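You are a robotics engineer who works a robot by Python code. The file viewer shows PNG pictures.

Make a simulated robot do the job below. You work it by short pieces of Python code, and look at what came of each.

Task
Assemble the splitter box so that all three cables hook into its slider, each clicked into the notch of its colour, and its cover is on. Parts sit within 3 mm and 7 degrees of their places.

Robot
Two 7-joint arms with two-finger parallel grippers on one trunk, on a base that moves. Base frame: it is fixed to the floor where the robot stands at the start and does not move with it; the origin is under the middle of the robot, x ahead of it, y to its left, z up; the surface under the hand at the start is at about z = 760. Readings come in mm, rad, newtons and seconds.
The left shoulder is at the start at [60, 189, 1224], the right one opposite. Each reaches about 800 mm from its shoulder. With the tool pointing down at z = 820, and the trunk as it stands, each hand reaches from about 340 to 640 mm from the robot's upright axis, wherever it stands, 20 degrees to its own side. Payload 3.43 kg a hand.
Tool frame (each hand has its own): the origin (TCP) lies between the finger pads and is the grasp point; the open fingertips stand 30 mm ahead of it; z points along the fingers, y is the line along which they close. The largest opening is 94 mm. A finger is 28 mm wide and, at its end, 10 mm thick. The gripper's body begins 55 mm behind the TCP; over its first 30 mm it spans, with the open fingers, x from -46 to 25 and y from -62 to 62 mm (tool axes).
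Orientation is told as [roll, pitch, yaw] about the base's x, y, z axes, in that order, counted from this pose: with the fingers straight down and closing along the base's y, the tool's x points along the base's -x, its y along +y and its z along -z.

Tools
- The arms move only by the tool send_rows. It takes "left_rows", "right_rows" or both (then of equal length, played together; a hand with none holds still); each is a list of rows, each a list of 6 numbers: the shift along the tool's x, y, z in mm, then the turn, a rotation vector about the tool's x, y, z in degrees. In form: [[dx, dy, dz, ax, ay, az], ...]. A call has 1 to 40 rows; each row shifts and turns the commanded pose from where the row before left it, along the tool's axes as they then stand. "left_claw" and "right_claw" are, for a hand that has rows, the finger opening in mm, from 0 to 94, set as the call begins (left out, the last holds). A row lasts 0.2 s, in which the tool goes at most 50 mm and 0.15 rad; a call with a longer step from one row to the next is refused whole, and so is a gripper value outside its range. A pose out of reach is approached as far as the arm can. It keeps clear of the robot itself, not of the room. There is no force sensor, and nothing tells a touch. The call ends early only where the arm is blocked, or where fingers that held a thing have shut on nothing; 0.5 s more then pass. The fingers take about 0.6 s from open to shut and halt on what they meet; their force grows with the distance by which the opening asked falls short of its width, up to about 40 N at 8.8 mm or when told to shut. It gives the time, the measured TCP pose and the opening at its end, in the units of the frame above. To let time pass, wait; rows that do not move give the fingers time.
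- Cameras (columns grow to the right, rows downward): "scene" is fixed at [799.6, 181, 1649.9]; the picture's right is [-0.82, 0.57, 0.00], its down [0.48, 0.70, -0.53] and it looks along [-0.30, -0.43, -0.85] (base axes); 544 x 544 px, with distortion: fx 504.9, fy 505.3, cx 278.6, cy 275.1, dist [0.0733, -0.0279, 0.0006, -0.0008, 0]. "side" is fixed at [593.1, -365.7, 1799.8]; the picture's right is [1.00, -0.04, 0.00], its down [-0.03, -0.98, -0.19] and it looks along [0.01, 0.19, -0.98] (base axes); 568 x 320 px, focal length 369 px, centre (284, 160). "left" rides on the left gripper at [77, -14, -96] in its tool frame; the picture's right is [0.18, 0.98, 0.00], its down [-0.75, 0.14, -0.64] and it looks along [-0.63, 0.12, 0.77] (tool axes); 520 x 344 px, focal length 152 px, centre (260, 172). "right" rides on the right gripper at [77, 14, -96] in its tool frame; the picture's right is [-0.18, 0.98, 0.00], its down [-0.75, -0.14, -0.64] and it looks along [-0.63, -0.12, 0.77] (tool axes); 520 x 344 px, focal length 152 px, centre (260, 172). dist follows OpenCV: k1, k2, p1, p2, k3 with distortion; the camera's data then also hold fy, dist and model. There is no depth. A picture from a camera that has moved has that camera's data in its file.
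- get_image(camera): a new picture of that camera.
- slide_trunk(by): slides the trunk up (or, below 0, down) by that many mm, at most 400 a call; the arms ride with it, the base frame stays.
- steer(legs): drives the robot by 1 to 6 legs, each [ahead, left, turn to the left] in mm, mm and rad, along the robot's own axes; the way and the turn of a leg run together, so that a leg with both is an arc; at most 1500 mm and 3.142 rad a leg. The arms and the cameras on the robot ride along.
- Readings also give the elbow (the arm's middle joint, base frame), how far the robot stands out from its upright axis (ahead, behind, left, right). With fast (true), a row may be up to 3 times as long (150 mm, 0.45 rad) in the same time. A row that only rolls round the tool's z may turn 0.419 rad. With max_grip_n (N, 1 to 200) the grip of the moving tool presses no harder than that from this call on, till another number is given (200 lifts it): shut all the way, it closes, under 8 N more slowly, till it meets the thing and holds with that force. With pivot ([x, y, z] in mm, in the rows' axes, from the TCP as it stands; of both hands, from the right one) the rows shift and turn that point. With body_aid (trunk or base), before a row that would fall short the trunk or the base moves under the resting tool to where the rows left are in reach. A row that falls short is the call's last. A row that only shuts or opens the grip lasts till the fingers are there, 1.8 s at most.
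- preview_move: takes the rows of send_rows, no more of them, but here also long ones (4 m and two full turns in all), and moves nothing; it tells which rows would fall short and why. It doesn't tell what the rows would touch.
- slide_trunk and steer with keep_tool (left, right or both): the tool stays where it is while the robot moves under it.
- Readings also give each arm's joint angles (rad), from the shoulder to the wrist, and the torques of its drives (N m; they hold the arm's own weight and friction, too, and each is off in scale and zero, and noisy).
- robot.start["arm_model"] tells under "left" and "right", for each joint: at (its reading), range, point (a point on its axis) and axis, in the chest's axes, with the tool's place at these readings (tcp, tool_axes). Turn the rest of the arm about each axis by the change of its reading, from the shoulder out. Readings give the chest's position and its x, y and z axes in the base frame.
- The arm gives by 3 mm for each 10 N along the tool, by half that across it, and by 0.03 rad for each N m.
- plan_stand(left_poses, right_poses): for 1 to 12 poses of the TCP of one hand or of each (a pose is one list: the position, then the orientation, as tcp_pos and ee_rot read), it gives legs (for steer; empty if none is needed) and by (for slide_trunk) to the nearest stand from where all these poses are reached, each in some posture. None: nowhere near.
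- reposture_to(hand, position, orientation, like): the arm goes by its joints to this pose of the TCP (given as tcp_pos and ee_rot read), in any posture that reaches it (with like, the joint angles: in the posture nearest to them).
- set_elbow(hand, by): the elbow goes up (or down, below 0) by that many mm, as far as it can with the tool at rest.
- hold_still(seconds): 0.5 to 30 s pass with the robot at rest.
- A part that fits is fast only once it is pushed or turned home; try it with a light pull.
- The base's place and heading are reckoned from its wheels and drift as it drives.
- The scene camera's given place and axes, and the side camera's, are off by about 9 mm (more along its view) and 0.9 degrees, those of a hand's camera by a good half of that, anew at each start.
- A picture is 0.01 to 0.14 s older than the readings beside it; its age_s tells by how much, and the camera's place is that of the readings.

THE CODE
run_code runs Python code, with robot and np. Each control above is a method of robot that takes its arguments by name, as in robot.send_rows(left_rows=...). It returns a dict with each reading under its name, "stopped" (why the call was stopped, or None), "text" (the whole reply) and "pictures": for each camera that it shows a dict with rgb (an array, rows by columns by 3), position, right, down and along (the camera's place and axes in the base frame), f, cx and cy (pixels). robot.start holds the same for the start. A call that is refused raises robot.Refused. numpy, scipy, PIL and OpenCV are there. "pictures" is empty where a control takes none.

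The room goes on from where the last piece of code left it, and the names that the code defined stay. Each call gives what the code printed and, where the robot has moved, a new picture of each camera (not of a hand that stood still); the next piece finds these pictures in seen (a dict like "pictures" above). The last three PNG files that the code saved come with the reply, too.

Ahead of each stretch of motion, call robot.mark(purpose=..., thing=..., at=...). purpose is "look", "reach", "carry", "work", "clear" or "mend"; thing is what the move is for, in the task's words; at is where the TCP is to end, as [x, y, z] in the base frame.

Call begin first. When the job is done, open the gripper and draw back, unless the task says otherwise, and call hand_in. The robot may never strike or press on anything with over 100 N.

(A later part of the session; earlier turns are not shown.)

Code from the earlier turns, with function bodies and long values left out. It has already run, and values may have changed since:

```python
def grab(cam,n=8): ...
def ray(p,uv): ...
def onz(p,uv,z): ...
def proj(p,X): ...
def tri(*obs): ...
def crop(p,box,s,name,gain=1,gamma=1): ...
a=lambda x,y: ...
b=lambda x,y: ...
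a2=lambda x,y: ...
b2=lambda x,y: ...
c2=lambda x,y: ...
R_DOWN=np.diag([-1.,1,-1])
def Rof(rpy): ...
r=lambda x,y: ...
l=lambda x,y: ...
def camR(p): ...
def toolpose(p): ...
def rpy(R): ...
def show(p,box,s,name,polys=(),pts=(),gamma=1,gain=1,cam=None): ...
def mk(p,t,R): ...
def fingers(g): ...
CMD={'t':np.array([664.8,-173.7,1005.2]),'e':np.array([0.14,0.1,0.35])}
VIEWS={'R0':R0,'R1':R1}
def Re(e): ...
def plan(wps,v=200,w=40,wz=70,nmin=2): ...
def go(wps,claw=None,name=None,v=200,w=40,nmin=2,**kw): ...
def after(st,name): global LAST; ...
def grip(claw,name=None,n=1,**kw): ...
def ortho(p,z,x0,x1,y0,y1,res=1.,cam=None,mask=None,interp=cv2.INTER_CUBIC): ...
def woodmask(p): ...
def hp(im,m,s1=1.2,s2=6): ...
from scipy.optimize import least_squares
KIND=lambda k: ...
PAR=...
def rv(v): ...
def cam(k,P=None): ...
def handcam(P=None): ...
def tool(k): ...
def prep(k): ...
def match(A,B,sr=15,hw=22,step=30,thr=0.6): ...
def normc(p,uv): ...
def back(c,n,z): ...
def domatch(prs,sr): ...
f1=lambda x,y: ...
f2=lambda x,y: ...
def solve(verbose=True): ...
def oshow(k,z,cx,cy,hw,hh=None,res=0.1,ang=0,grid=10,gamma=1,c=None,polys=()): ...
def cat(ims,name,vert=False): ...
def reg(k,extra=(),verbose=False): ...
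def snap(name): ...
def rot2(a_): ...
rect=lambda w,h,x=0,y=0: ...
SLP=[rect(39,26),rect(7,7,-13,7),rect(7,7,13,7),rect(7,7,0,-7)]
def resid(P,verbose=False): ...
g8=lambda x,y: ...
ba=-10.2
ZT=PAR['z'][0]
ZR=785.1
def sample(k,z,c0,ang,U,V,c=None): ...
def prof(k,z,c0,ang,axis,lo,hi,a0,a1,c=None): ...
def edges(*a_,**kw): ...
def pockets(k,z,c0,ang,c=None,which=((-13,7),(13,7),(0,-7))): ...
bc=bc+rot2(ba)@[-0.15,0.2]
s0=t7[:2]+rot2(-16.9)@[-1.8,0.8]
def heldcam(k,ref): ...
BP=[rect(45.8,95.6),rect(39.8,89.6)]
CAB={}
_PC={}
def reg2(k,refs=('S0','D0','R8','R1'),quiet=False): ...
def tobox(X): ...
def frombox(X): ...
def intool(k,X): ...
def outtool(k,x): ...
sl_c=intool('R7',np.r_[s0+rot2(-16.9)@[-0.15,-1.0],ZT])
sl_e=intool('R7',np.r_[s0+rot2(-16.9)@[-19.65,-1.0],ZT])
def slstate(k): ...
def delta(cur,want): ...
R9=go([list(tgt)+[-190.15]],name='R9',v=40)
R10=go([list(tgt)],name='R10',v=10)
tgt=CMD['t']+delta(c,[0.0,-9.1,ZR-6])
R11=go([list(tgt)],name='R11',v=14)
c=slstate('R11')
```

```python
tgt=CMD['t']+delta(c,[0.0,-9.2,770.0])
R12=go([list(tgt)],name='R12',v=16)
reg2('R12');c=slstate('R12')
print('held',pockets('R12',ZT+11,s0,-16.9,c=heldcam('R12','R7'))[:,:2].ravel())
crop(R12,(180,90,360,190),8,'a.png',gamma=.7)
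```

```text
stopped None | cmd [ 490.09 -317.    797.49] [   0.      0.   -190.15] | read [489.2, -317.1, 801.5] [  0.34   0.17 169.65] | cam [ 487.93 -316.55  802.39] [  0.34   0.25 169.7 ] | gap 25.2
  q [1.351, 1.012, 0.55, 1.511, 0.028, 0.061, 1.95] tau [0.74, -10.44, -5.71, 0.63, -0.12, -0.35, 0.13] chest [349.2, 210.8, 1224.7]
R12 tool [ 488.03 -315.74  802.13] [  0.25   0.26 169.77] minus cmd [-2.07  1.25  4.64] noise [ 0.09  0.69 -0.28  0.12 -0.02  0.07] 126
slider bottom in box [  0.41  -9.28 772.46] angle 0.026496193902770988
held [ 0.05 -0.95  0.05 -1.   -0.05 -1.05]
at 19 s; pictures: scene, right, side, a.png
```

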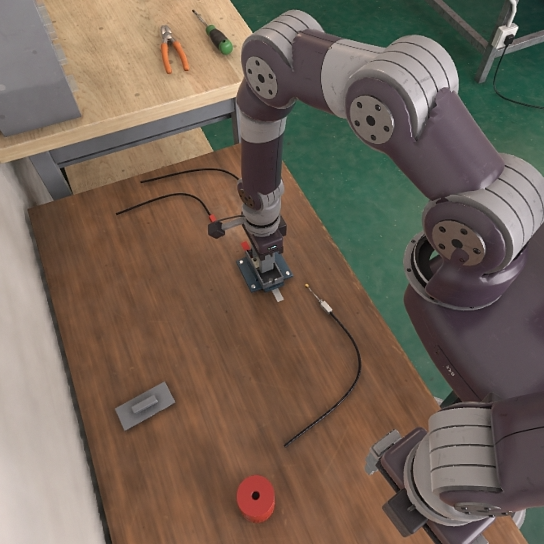

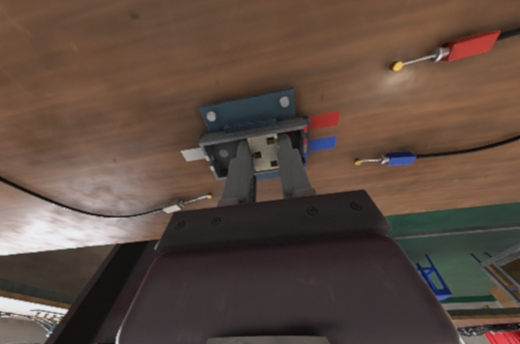

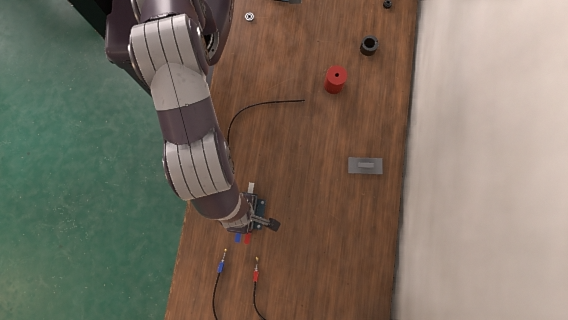

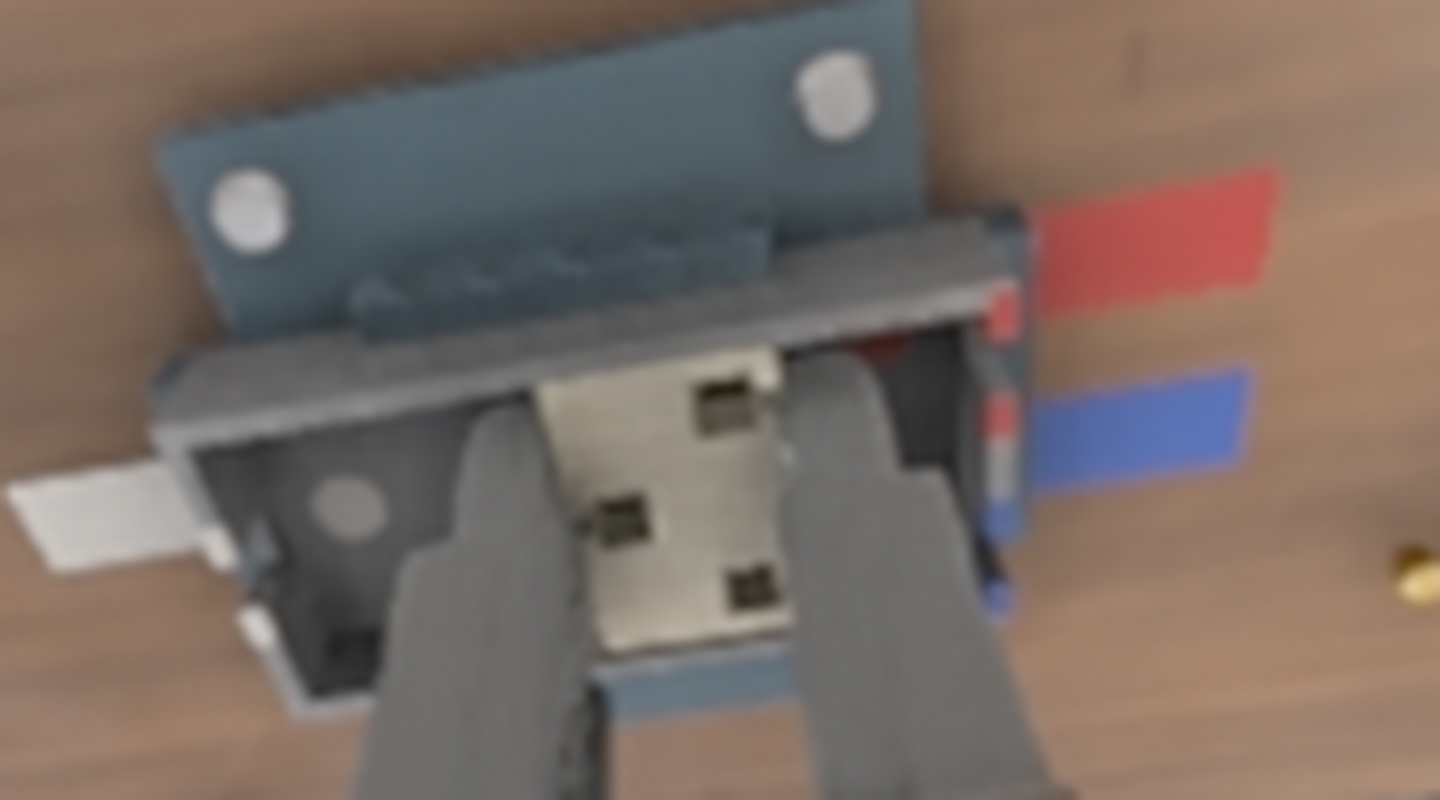

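```python
robot.mark(purpose='clear',thing='slider',at=[490,-317,803])
R13=go([list(CMD['t']+[0,0,3.0])],claw=32,name='R13',v=15,nmin=1)
reg2('R13');c=slstate('R13')
sb=frombox([0,-9.3,0])[:2]
for z in (780.5,781,782,783): print(z,pockets('R13',z,sb,ba+180)[:,:2].ravel())
crop(R13,(180,90,360,190),8,'a.png',gamma=.7)
```

```text
stopped None | cmd [ 490.09 -317.    800.49] [   0.      0.   -190.15] | read [489.1, -317.5, 802.8] [  0.11   0.17 169.65] | cam [ 487.77 -316.98  803.7 ] [  0.16   0.27 169.8 ] | gap 32.4
  q [1.349, 1.007, 0.55, 1.517, 0.028, 0.061, 1.95] tau [-0.03, -12.72, -6.69, 0.36, -0.12, -0.01, 0.16] chest [349.2, 208.9, 1224.4]
R13 tool [ 488.11 -315.68  802.63] [  0.18   0.26 169.77] minus cmd [-1.98  1.32  2.14] noise [ 0.35  1.23 -1.1   0.01  0.01 -0.03] 126
slider bottom in box [  0.49  -9.16 772.96] angle 0.022447716324726145
780.5 [ 0.1  -0.45  0.3  -0.3   0.2  -0.4 ]
781 [-0.1  -0.45 -0.1  -0.3  -0.15 -0.35]
782 [-0.65 -0.45 -0.8  -0.25 -0.7  -0.25]
783 [-1.2  -0.45 -1.45 -0.2  -1.3  -0.1 ]
at 20 s; pictures: scene, right, side, a.png
```

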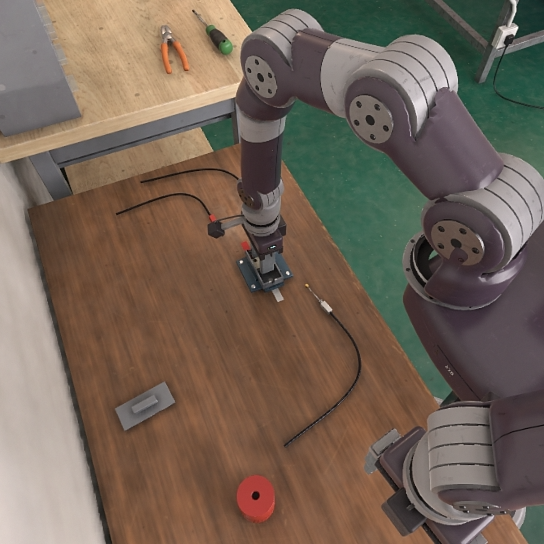

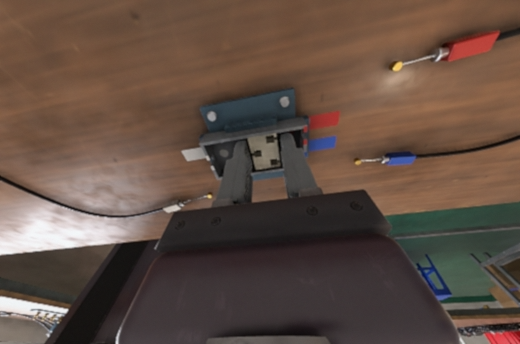

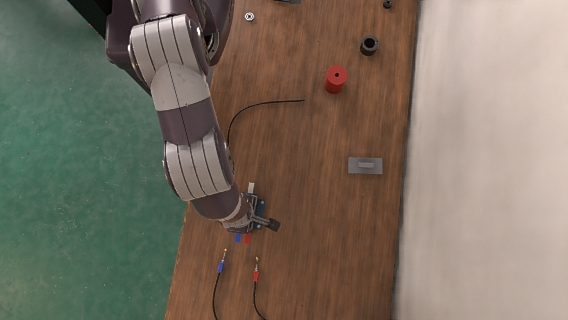

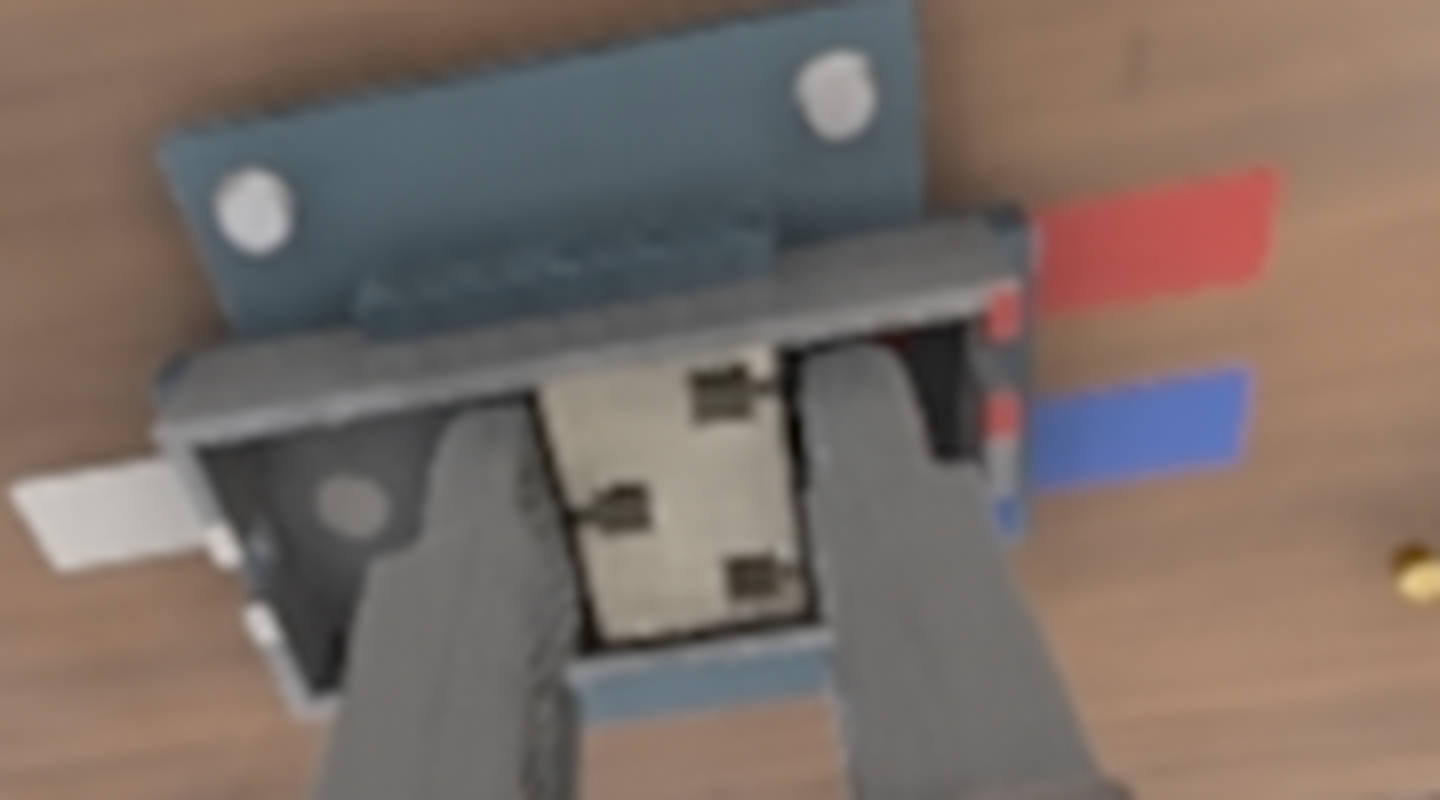

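```python
fB=CAB['B'][0]+rot2(CAB['B'][1])@[12.5,0.7];aB=73.1
gB=fB-rot2(aB)@[16,0];print(gB)
off=np.array([-1.8,1.2,2.0])
pre=np.r_[gB,806]-off
robot.mark(purpose='reach',thing='blue cable',at=[gB[0],gB[1],792])
R14=go([[490.1,-317,822,-190.15],[484,-330,838,-184],[430,-436,830,-115],list(pre)+[aB-180]],name='R14',v=130,w=38)
reg2('R14')
VIEWS['S14']=grab('scene')
FP=[rect(26,11,-13,0),[(0,0),(32.5,0)],[(32.5+3*np.cos(q),3*np.sin(q)) for q in np.linspace(0,6.3,20)]]
cat([oshow('R14',ZT+h,*fB,42,13,ang=aB,res=.07,gamma=.8,grid=5,polys=FP) for h in (10,8.5)],'a.png',True)
crop(R14,(200,0,360,180),6,'b.png',gamma=.8)
SLB=[[(x,-y-8.95) for x,y in pl] for pl in SLP]
cat([oshow(k,z,*bc,30,55,res=.11,ang=ba,gamma=.7,polys=SLB) for k,z in(('S14',781),('R14',781))],'c.png')
```

```text
[ 418.98 -453.75]
stopped None | cmd [ 420.78 -454.95  804.  ] [   0.     0.  -106.9] | read [420.6, -456.0, 806.1] [  -0.06    0.23 -107.09] | cam [ 418.77 -457.05  806.84] [  -0.01    0.19 -107.07] | gap 32.4
  q [1.559, 1.309, 0.269, 1.042, 0.003, 0.524, 0.316] tau [-0.1, -16.0, -8.76, -1.35, -0.17, -0.09, 0.22] chest [348.8, 208.6, 1224.4]
R14 tool [ 419.32 -455.41  806.14] [   0.      0.23 -107.08] minus cmd [-1.45 -0.46  2.14] noise [ 0.54  1.53 -0.69  0.06 -0.01 -0.01] 91
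at 23 s; pictures: scene, right, side, a.png, b.png, c.png
```

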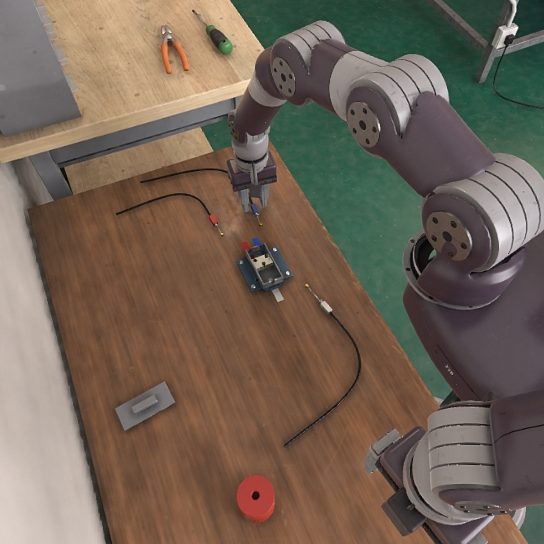

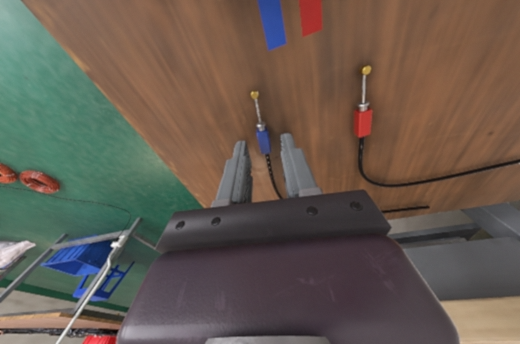

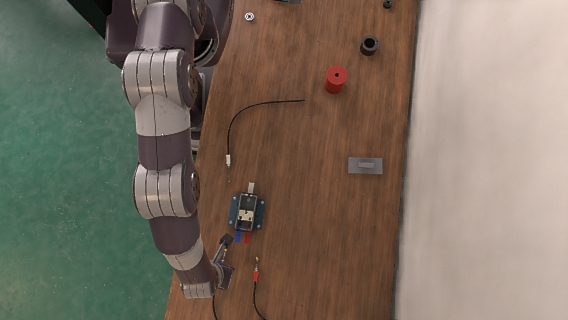

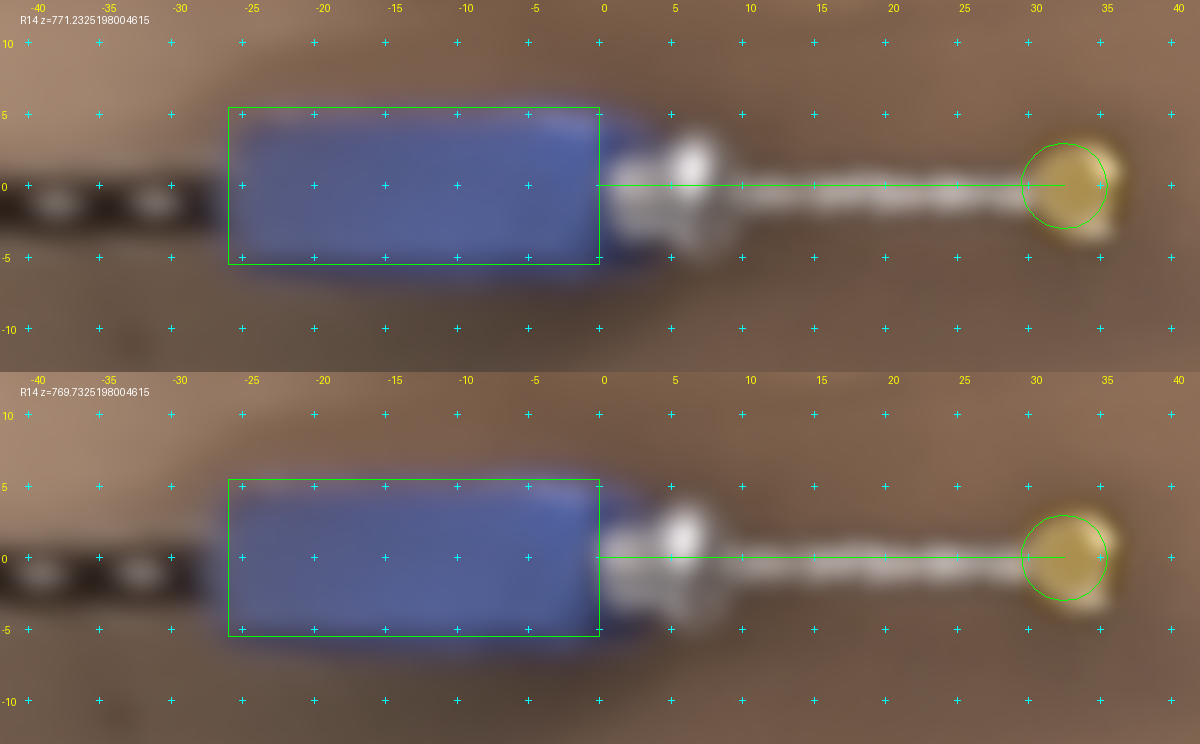

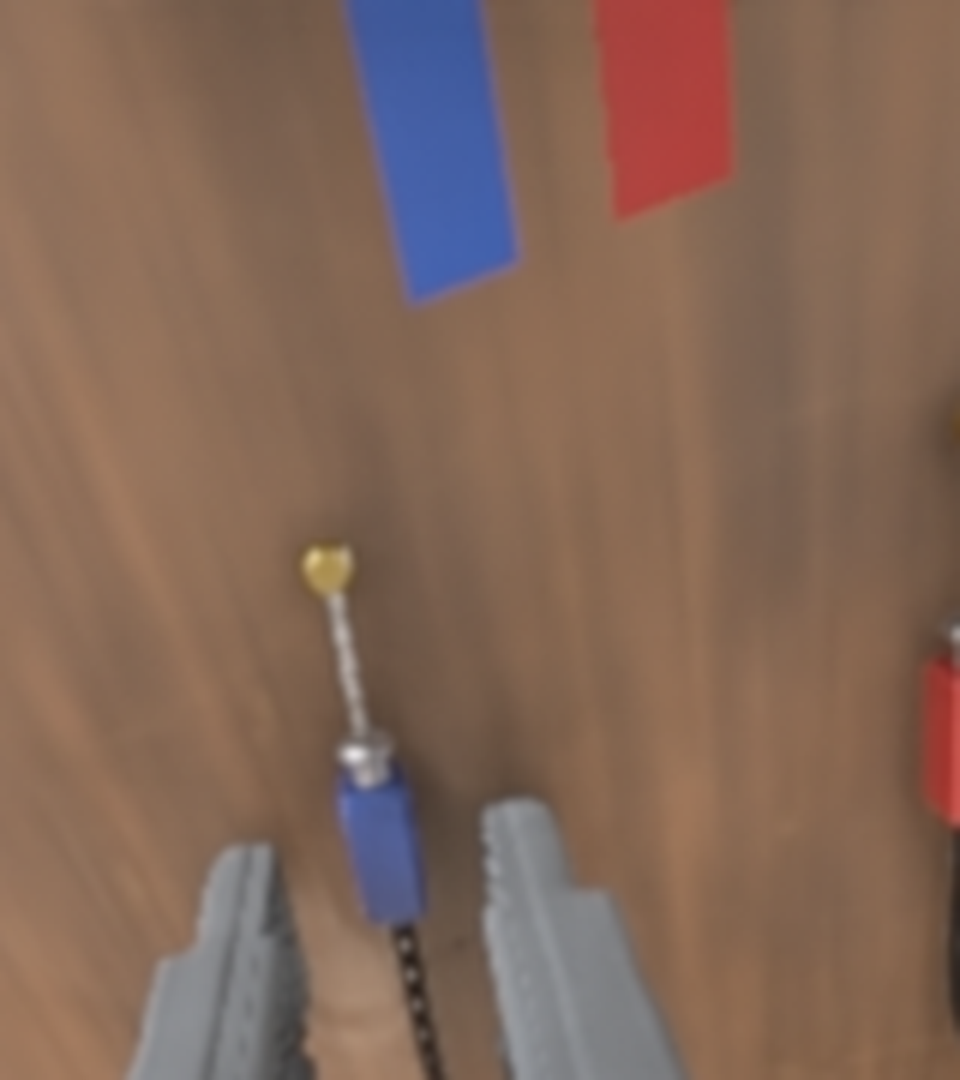

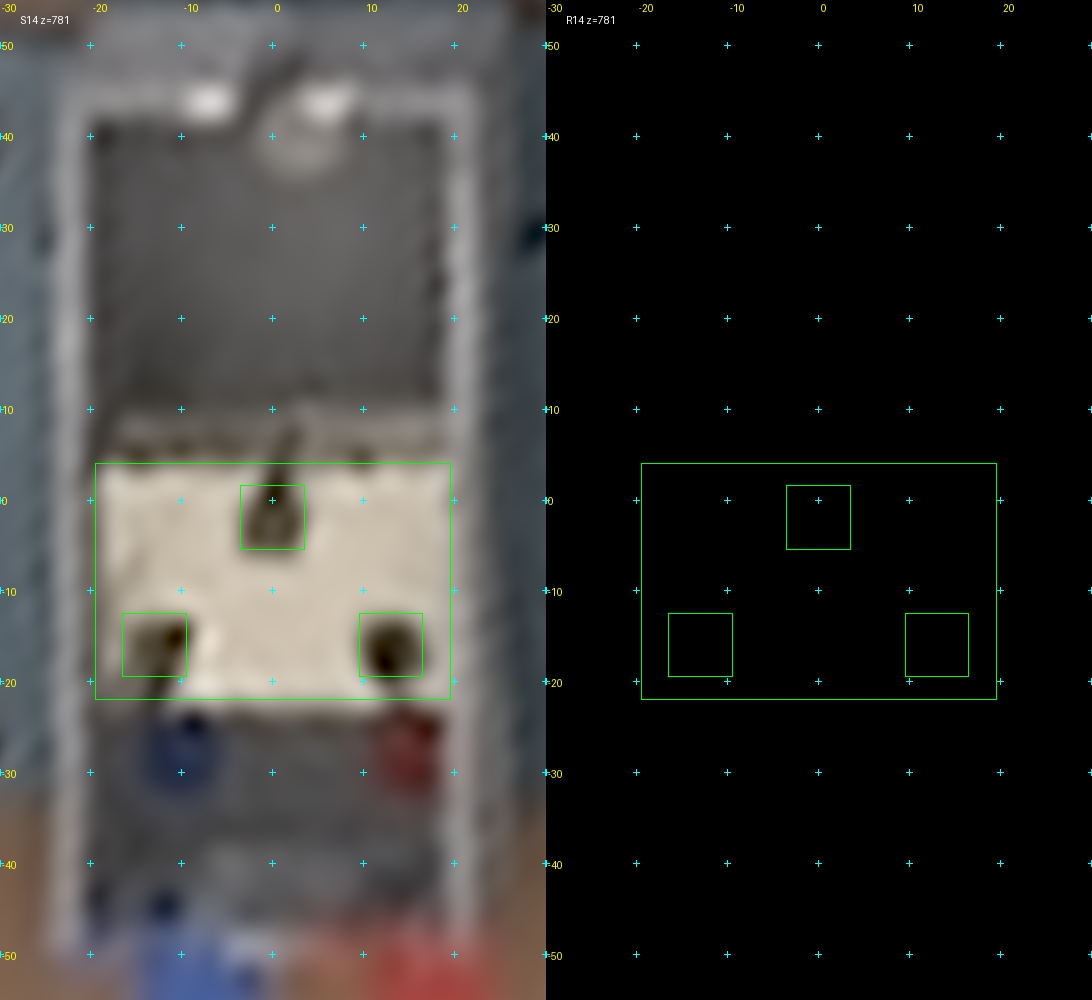

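```python
gB=fB+rot2(aB)@[-15.5,-0.3]
t,R=tool('R14');tgt=CMD['t']+np.r_[gB,792.4]-t
R15=go([list(tgt)+[-106.5]],claw=22,name='R15',v=30)
reg2('R15',('S0','D0','R8','R14'))
t,R=tool('R15')
e=edges('R15',ZT+8.5,fB,aB,1,-3,3,12,26);print('wire',e)
if abs(e[0]+e[1])<3:
    R16=grip(0,'R16',max_grip_n=200)
    reg2('R16',('S0','D0','R8','R14'))
    cat([oshow(k,ZT+8.5,*fB,42,13,ang=aB,res=.07,gamma=.8,grid=5,polys=FP) for k in ('R15','R16')],'a.png',True)
```

```text
stopped None | cmd [ 420.86 -452.9   790.26] [   0.     0.  -106.5] | read [420.2, -451.8, 793.3] [  -0.17   -0.17 -106.8 ] | cam [ 419.25 -453.    792.44] [  -0.1    -0.08 -106.68] | gap 22.3
  q [1.555, 1.342, 0.272, 1.021, -0.009, 0.503, 0.323] tau [-0.02, -16.19, -8.36, -1.14, -0.1, -0.14, 0.11] chest [348.9, 208.4, 1224.4]
R15 tool [ 419.76 -452.37  792.62] [  -0.14   -0.1  -106.73] minus cmd [-1.11  0.52  2.36] noise [ 0.65  0.55  0.12  0.03  0.05 -0.04] 97
wire (np.float64(-1.4), np.float64(0.7))
stopped None | cmd [ 420.86 -452.9   790.26] [   0.     0.  -106.5] | read [420.1, -451.4, 793.3] [  -0.23   -0.06 -106.28] | cam [ 419.39 -453.02  792.44] [  -0.21   -0.06 -106.2 ] | gap 9.8
  q [1.555, 1.342, 0.272, 1.023, -0.009, 0.503, 0.312] tau [0.1, -16.16, -8.62, -1.54, -0.14, -0.08, 0.1] chest [348.9, 208.5, 1224.4]
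R16 tool [ 419.5  -452.03  792.25] [  -0.17   -0.07 -106.21] minus cmd [-1.36  0.87  1.99] noise [ 0.1   0.96 -0.23  0.01 -0.02 -0.02] 106
at 25 s; pictures: scene, right, side, a.png
```

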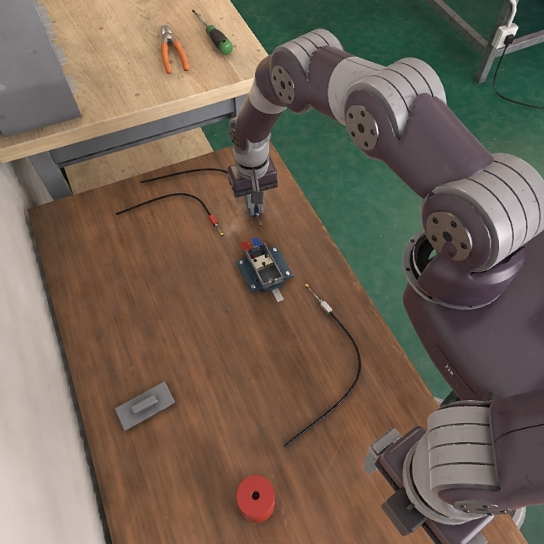

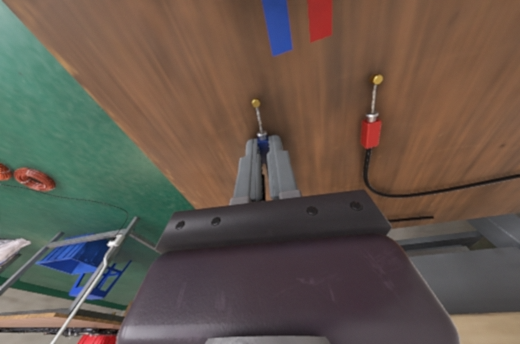

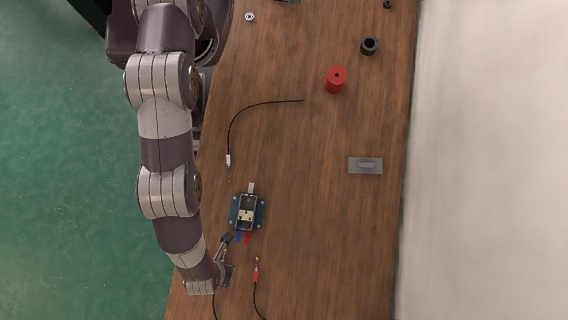

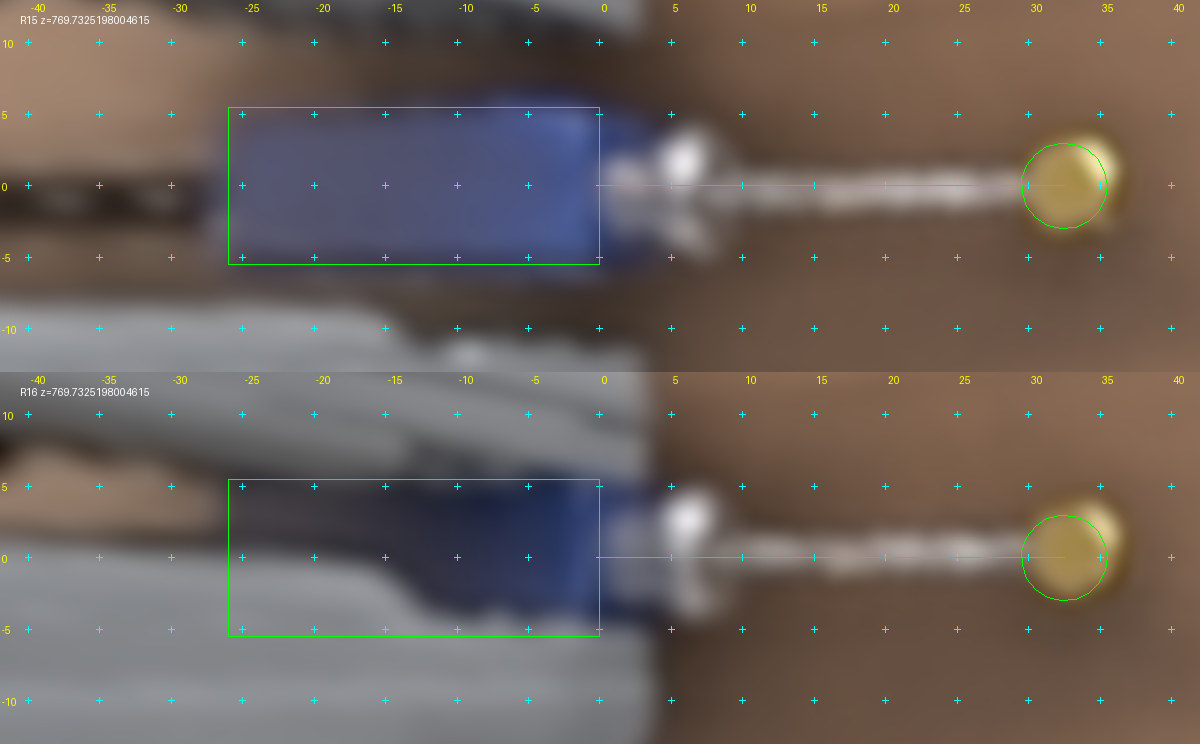

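```python
HELD={}
def setheld(k,f,a_,nip,neck):
    HELD.update(k=k,f=f,a=a_,nip=intool(k,np.r_[f+rot2(a_)@nip,ZT+5.5]),neck=intool(k,np.r_[f+rot2(a_)@neck,ZT+5.5]));print(HELD)
def cstate(k):
    n=tobox(outtool(k,HELD['nip']));e=tobox(outtool(k,HELD['neck']));an=np.degrees(np.arctan2(n[1]-e[1],n[0]-e[0]));print('nipple',n,'neck',e,'angle',round(an,2));return n,e,an
def heldshow(k,z=8.5,polys=FP,hw=42): return oshow(k,ZT+z,*HELD['f'],hw,9,ang=HELD['a'],res=.07,gamma=.8,grid=5,polys=polys,c=heldcam(k,HELD['k']))
def place(nipbox,angbox,off):
    d_=HELD['nip']-HELD['neck'];dw=R_DOWN@d_;yaw=ba+angbox-np.degrees(np.arctan2(dw[1],dw[0]));yaw=(yaw+180)%360-180
    return list(frombox(nipbox)-Re([0,0,yaw])@HELD['nip']-off)+[yaw]
setheld('R16',fB,aB,[32.8,0.45],[2.7,0.6])
tg=place([-13,-16.2,ZR+8],90,np.array([-1.6,0.8,2.0]));print(tg)
robot.mark(purpose='carry',thing='blue cable',at=[tg[0],tg[1],804])
R17=go([[422,-451,812,-106],[445,-415,828,-103],[tg[0]-1,tg[1]-3,828,tg[3]],tg],name='R17',v=70)
reg2('R17',('S0','D0','R8','R14'));cstate('R17')
VIEWS['S17']=grab('scene')
cat([heldshow('R16'),heldshow('R17')],'a.png',True)
crop(R17,(200,20,360,170),7,'b.png',gamma=.8)
cat([oshow(k,z,*bc,30,55,res=.11,ang=ba,gamma=.7,polys=pl) for k,z,pl in(('S17',793,SLB),('R17',781,SLB),('R17',ZR,BP))],'c.png')
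```

```text
{'k': 'R16', 'f': array([ 423.63, -438.44]), 'a': 73.1, 'nip': array([47.04,  0.19, 25.46]), 'neck': array([16.94, -0.33, 25.5 ])}
[np.float64(469.527051928849), np.float64(-367.68195292983063), np.float64(816.5562951770648), np.float64(-99.22683643171568)]
stopped None | cmd [ 469.53 -367.68  816.56] [  0.     0.   -99.23] | read [468.3, -367.4, 819.1] [ -0.17  -0.06 -99.18] | cam [ 467.79 -368.06  819.81] [ -0.07   0.01 -99.22] | gap 9.6
  q [1.428, 1.03, 0.48, 1.401, -0.009, 0.227, 0.319] tau [-0.1, -14.3, -7.24, 0.14, -0.15, -0.13, 0.18] chest [349.0, 208.5, 1224.4]
R17 tool [ 467.94 -366.95  818.77] [ -0.12   0.02 -99.18] minus cmd [-1.59  0.73  2.22] noise [ 0.2   1.01 -1.01  0.05  0.06  0.03] 168
nipple [-13.06 -16.26 793.34] neck [-13.04 -46.36 793.29] angle 90.04
at 27 s; pictures: scene, right, side, a.png, b.png, c.png
```

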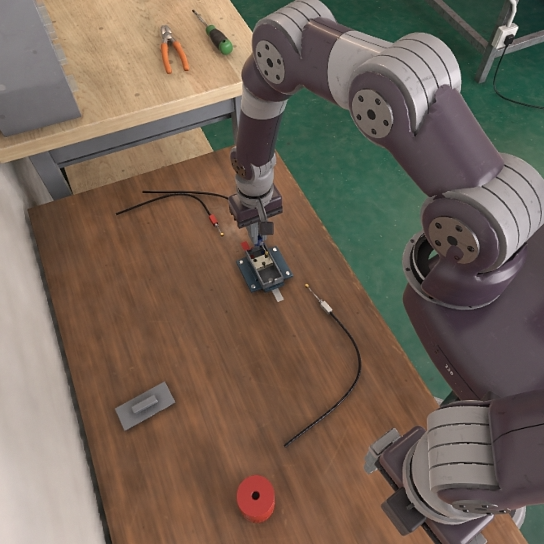

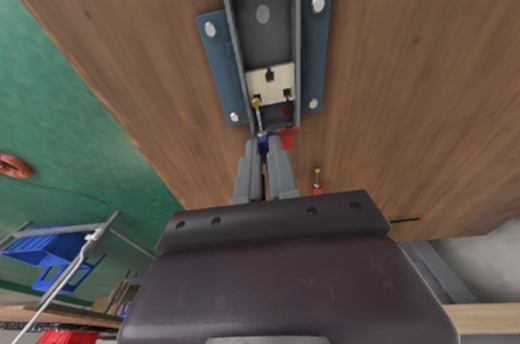

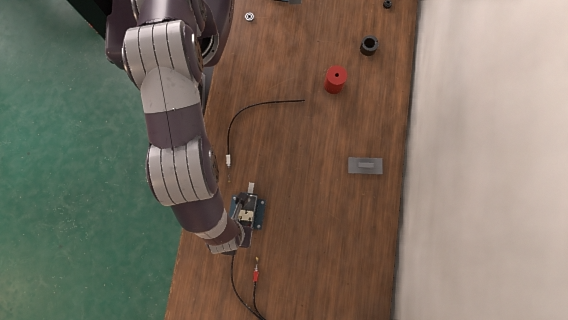

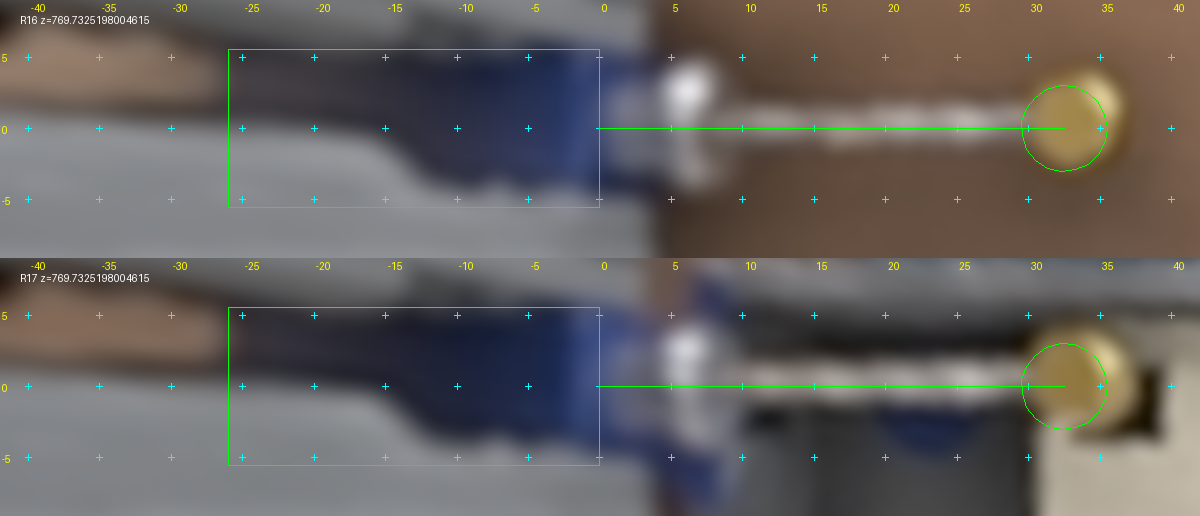

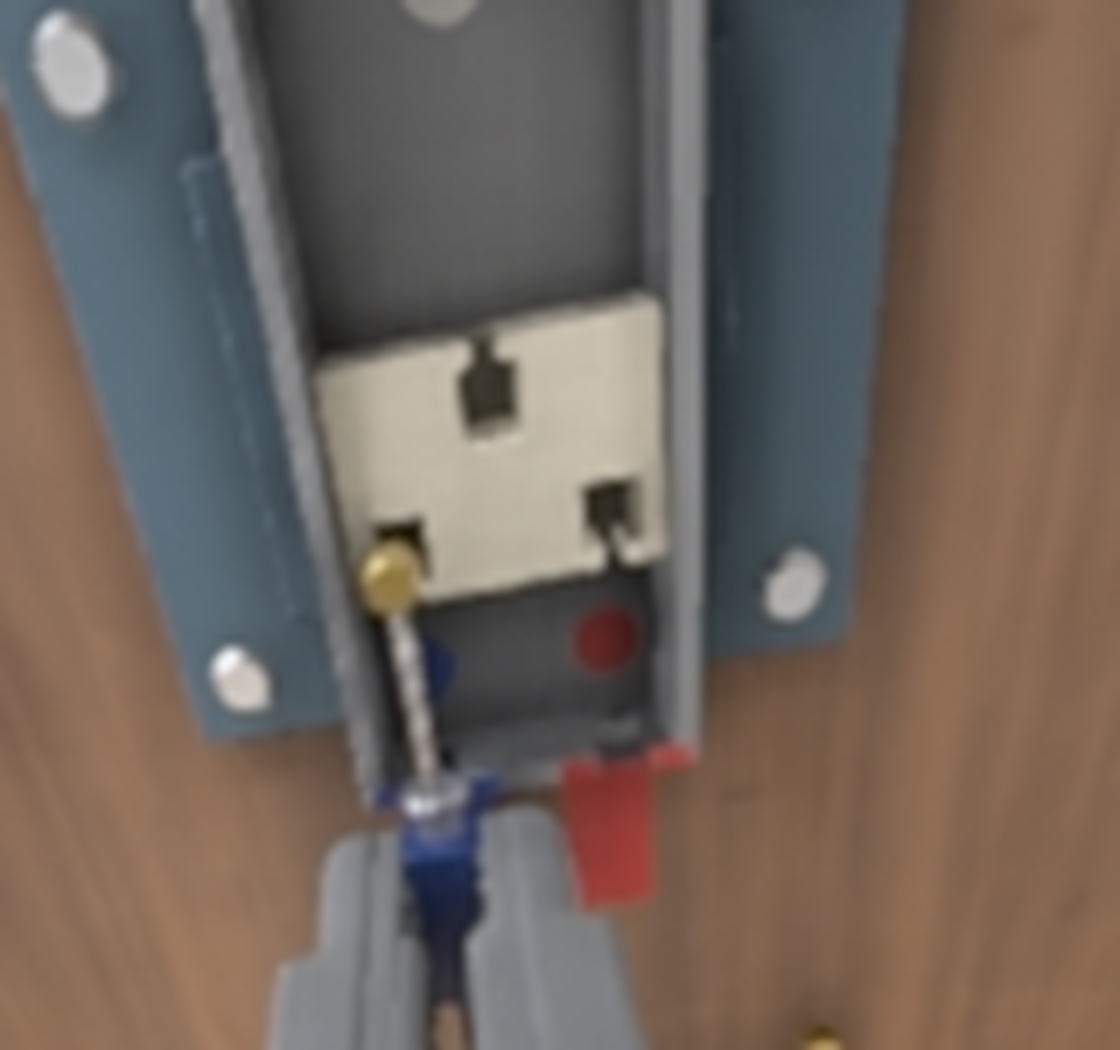

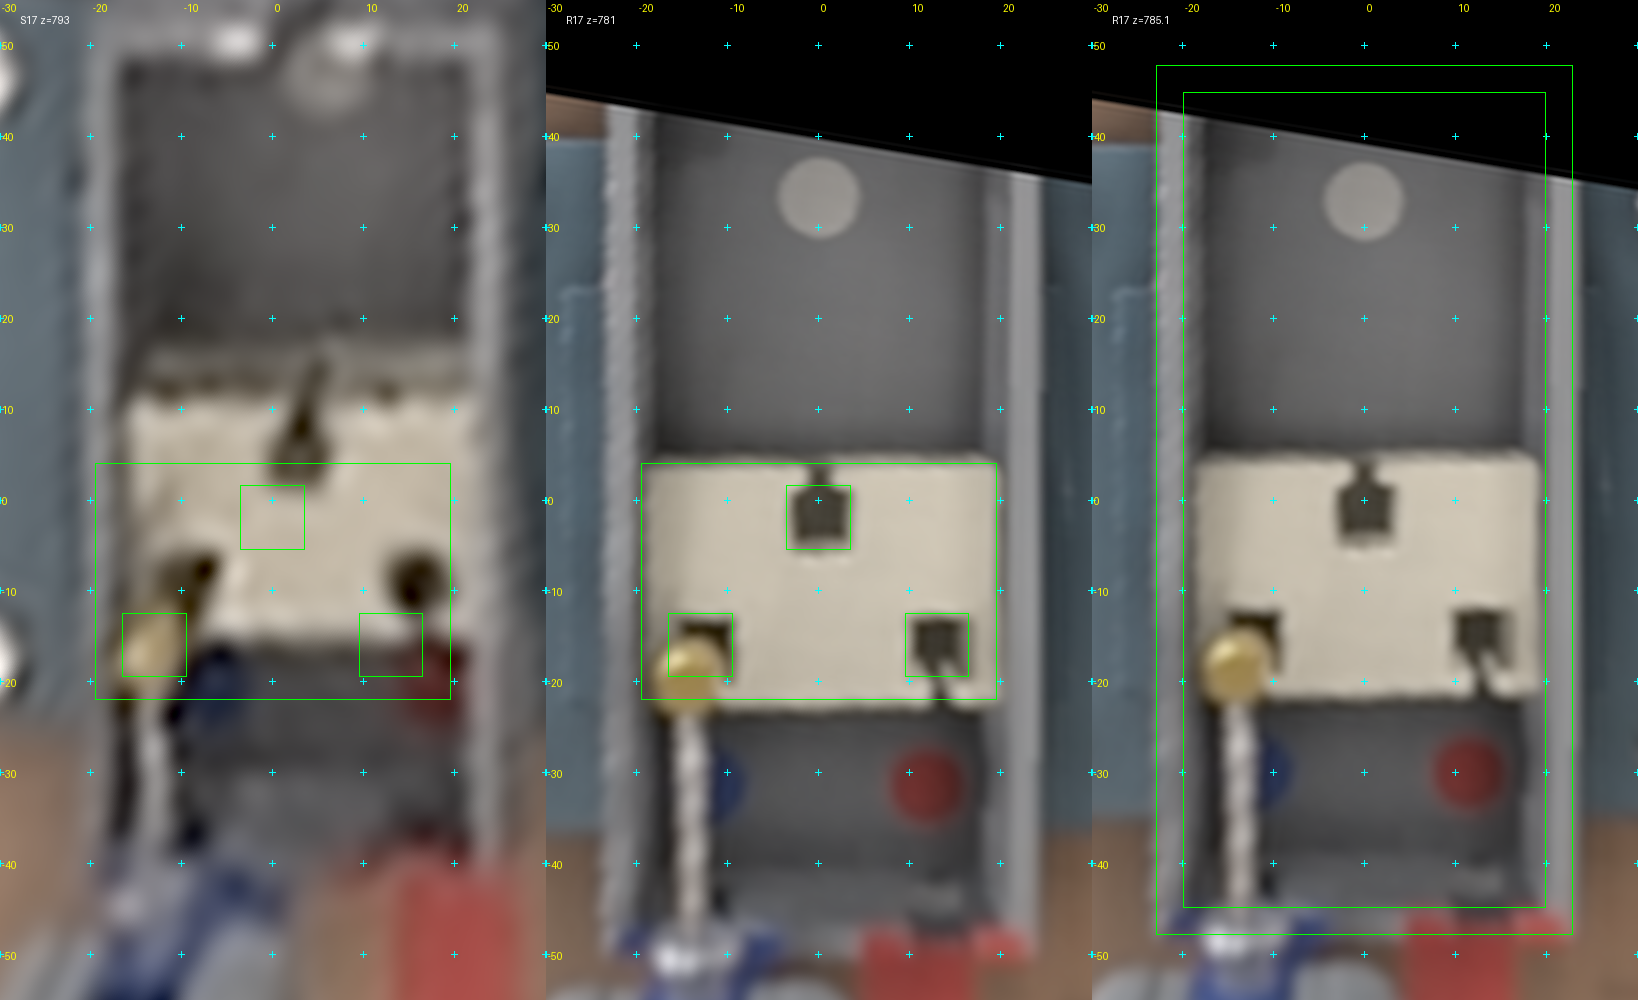

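```python
REFS=('S0','D0','R8','R14')
print(pockets('R17',781,sb,ba+180)[[0,2]],[edges('R17',ZR,bc,ba,0,17,25,y,y+10) for y in(-40,10,25)],[edges('R17',ZR,bc,ba,0,-25,-19,y,y+10) for y in(-35,25)])
n,e,an=cstate('R17')
R18=go([list(CMD['t']+delta(n,[-12.7,-16.1,784.6]))],name='R18',v=18)
reg2('R18',REFS);n,e,an=cstate('R18')
crop(R18,(225,60,315,160),10,'b.png',gamma=.8)
cat([oshow(k,z,*frombox([0,-25,0])[:2],26,32,res=.07,ang=ba,gamma=.7) for k,z in(('R18',781),('R18',787))],'c.png')
```

```text
[[-0.65 -0.1   6.9   6.6 ]
 [-0.1   0.1   6.4   7.  ]] [(np.float64(20.4), np.float64(23.3)), (np.float64(20.3), np.float64(23.5)), (np.float64(20.5), np.float64(23.5))] [(np.float64(-23.1), np.float64(-20.0)), (np.float64(-22.8), np.float64(-19.8))]
nipple [-13.06 -16.26 793.34] neck [-13.04 -46.36 793.29] angle 90.04
stopped None | cmd [ 469.91 -367.59  807.82] [  0.     0.   -99.23] | read [468.4, -367.1, 809.3] [ -0.17  -0.06 -99.18] | cam [ 467.47 -368.35  809.88] [ -0.11  -0.04 -99.17] | gap 9.6
  q [1.426, 1.059, 0.48, 1.379, -0.01, 0.22, 0.321] tau [0.01, -14.38, -7.29, -0.34, -0.11, -0.13, 0.09] chest [349.1, 208.7, 1224.4]
R18 tool [ 468.23 -366.82  810.07] [ -0.11  -0.03 -99.19] minus cmd [-1.68  0.76  2.25] noise [ 0.79  1.43  0.21  0.04  0.   -0.02] 149
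nipple [-12.79 -16.1  784.59] neck [-12.77 -46.2  784.56] angle 90.04
at 28 s; pictures: scene, right, side, b.png, c.png
```

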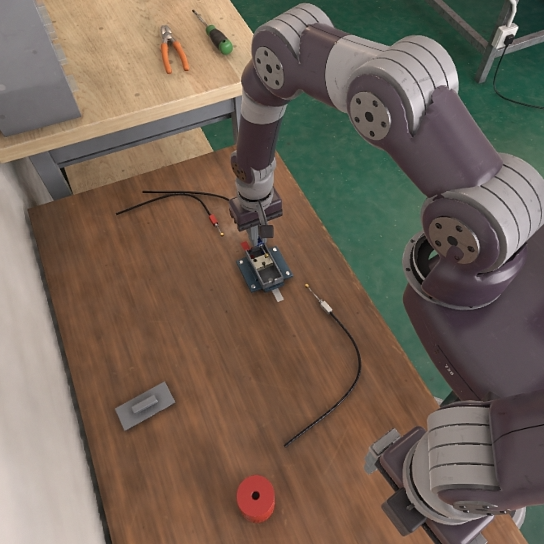

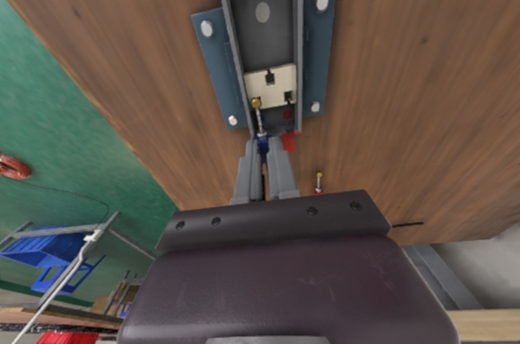

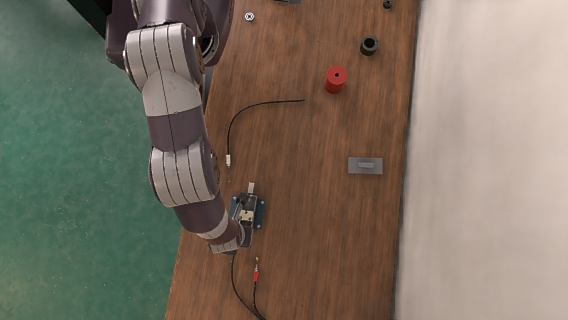

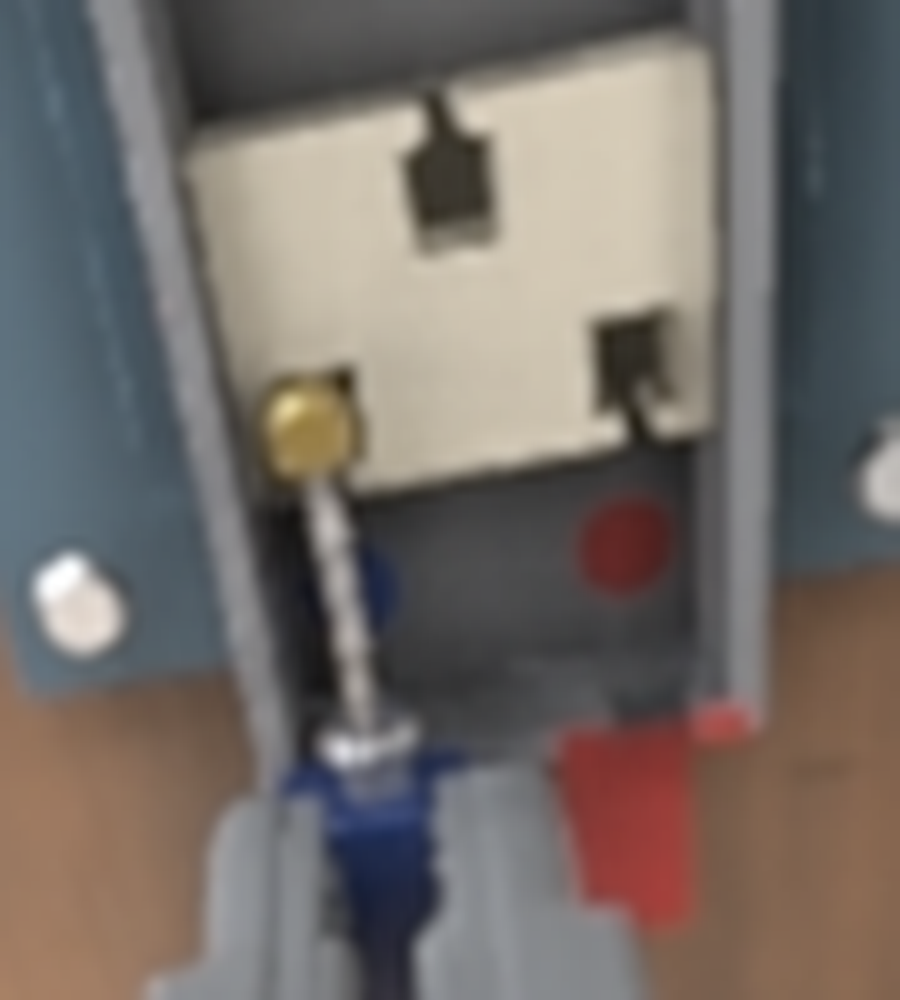

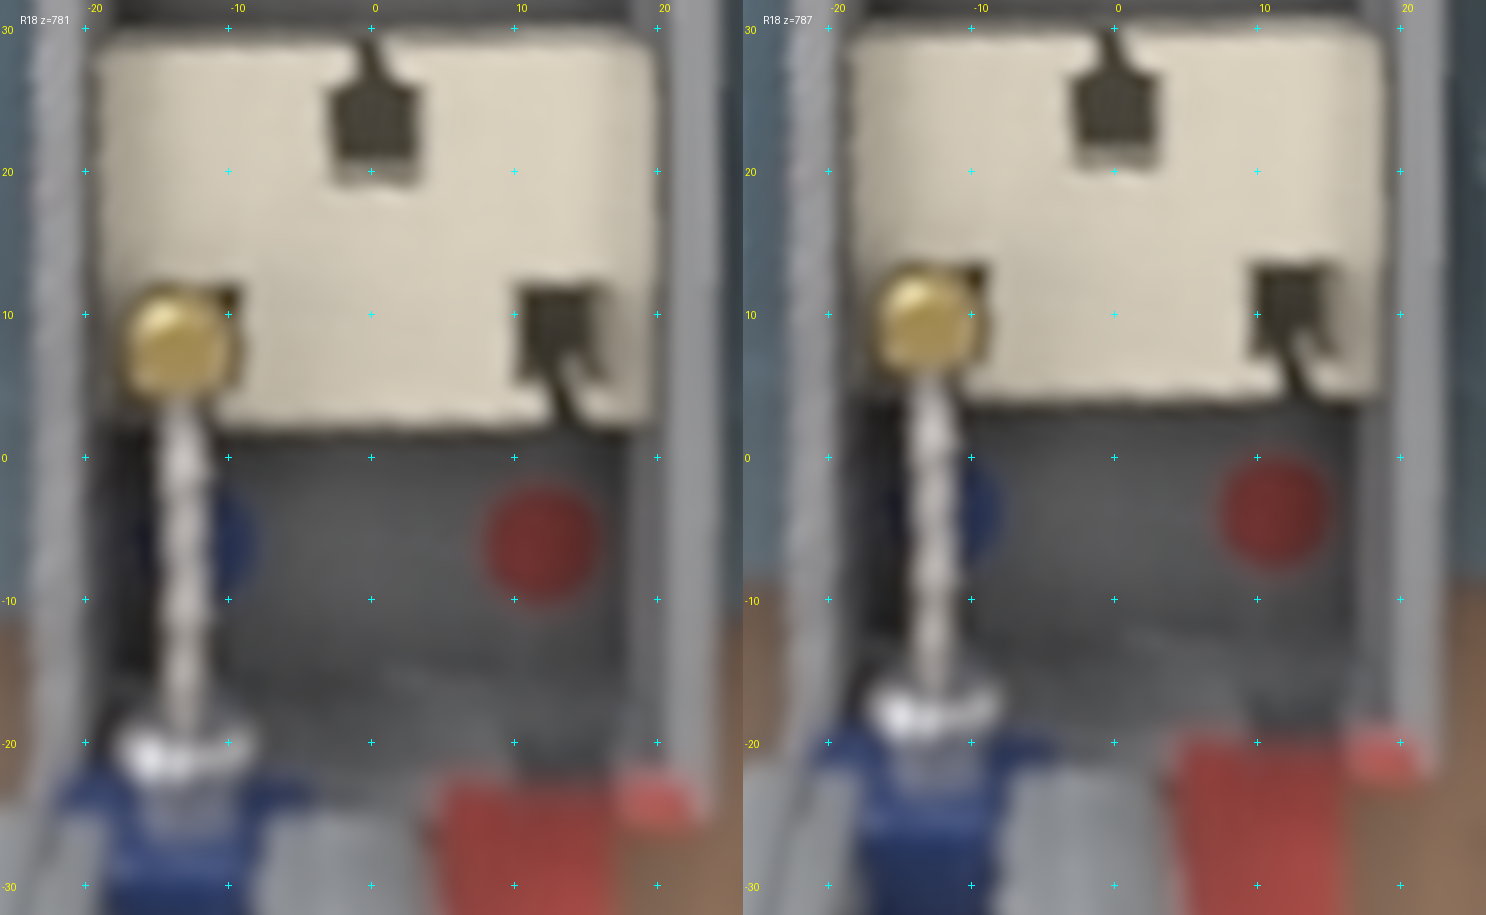

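```python
robot.mark(purpose='work',thing='blue cable',at=[470,-367,801])
R19=go([list(CMD['t']+delta(n,[-12.65,-16.3,783.5])),list(CMD['t']+delta(n,[-12.65,-16.3,776.5]))],name='R19',v=12)
reg2('R19',REFS);n,e,an=cstate('R19')
crop(R19,(225,60,315,160),10,'b.png',gamma=.8)
cat([heldshow('R18'),heldshow('R19')],'a.png',True)
```

```text
stopped None | cmd [ 470.02 -367.81  799.73] [  0.     0.   -99.23] | read [468.0, -367.1, 803.1] [ -0.17  -0.06 -99.18] | cam [ 467.22 -368.31  803.84] [ -0.1   -0.01 -99.16] | gap 9.6
  q [1.426, 1.084, 0.478, 1.358, -0.01, 0.22, 0.319] tau [-0.52, -13.8, -7.15, 0.03, -0.18, -0.15, 0.21] chest [348.8, 208.8, 1224.4]
R19 tool [ 468.27 -367.35  802.97] [ -0.1   -0.03 -99.14] minus cmd [-1.74  0.46  3.24] noise [ 1.05  0.95 -0.89  0.01  0.01  0.02] 145
nipple [-12.7  -16.61 777.49] neck [-12.65 -46.71 777.47] angle 90.09
at 29 s; pictures: scene, right, side, b.png, a.png
```

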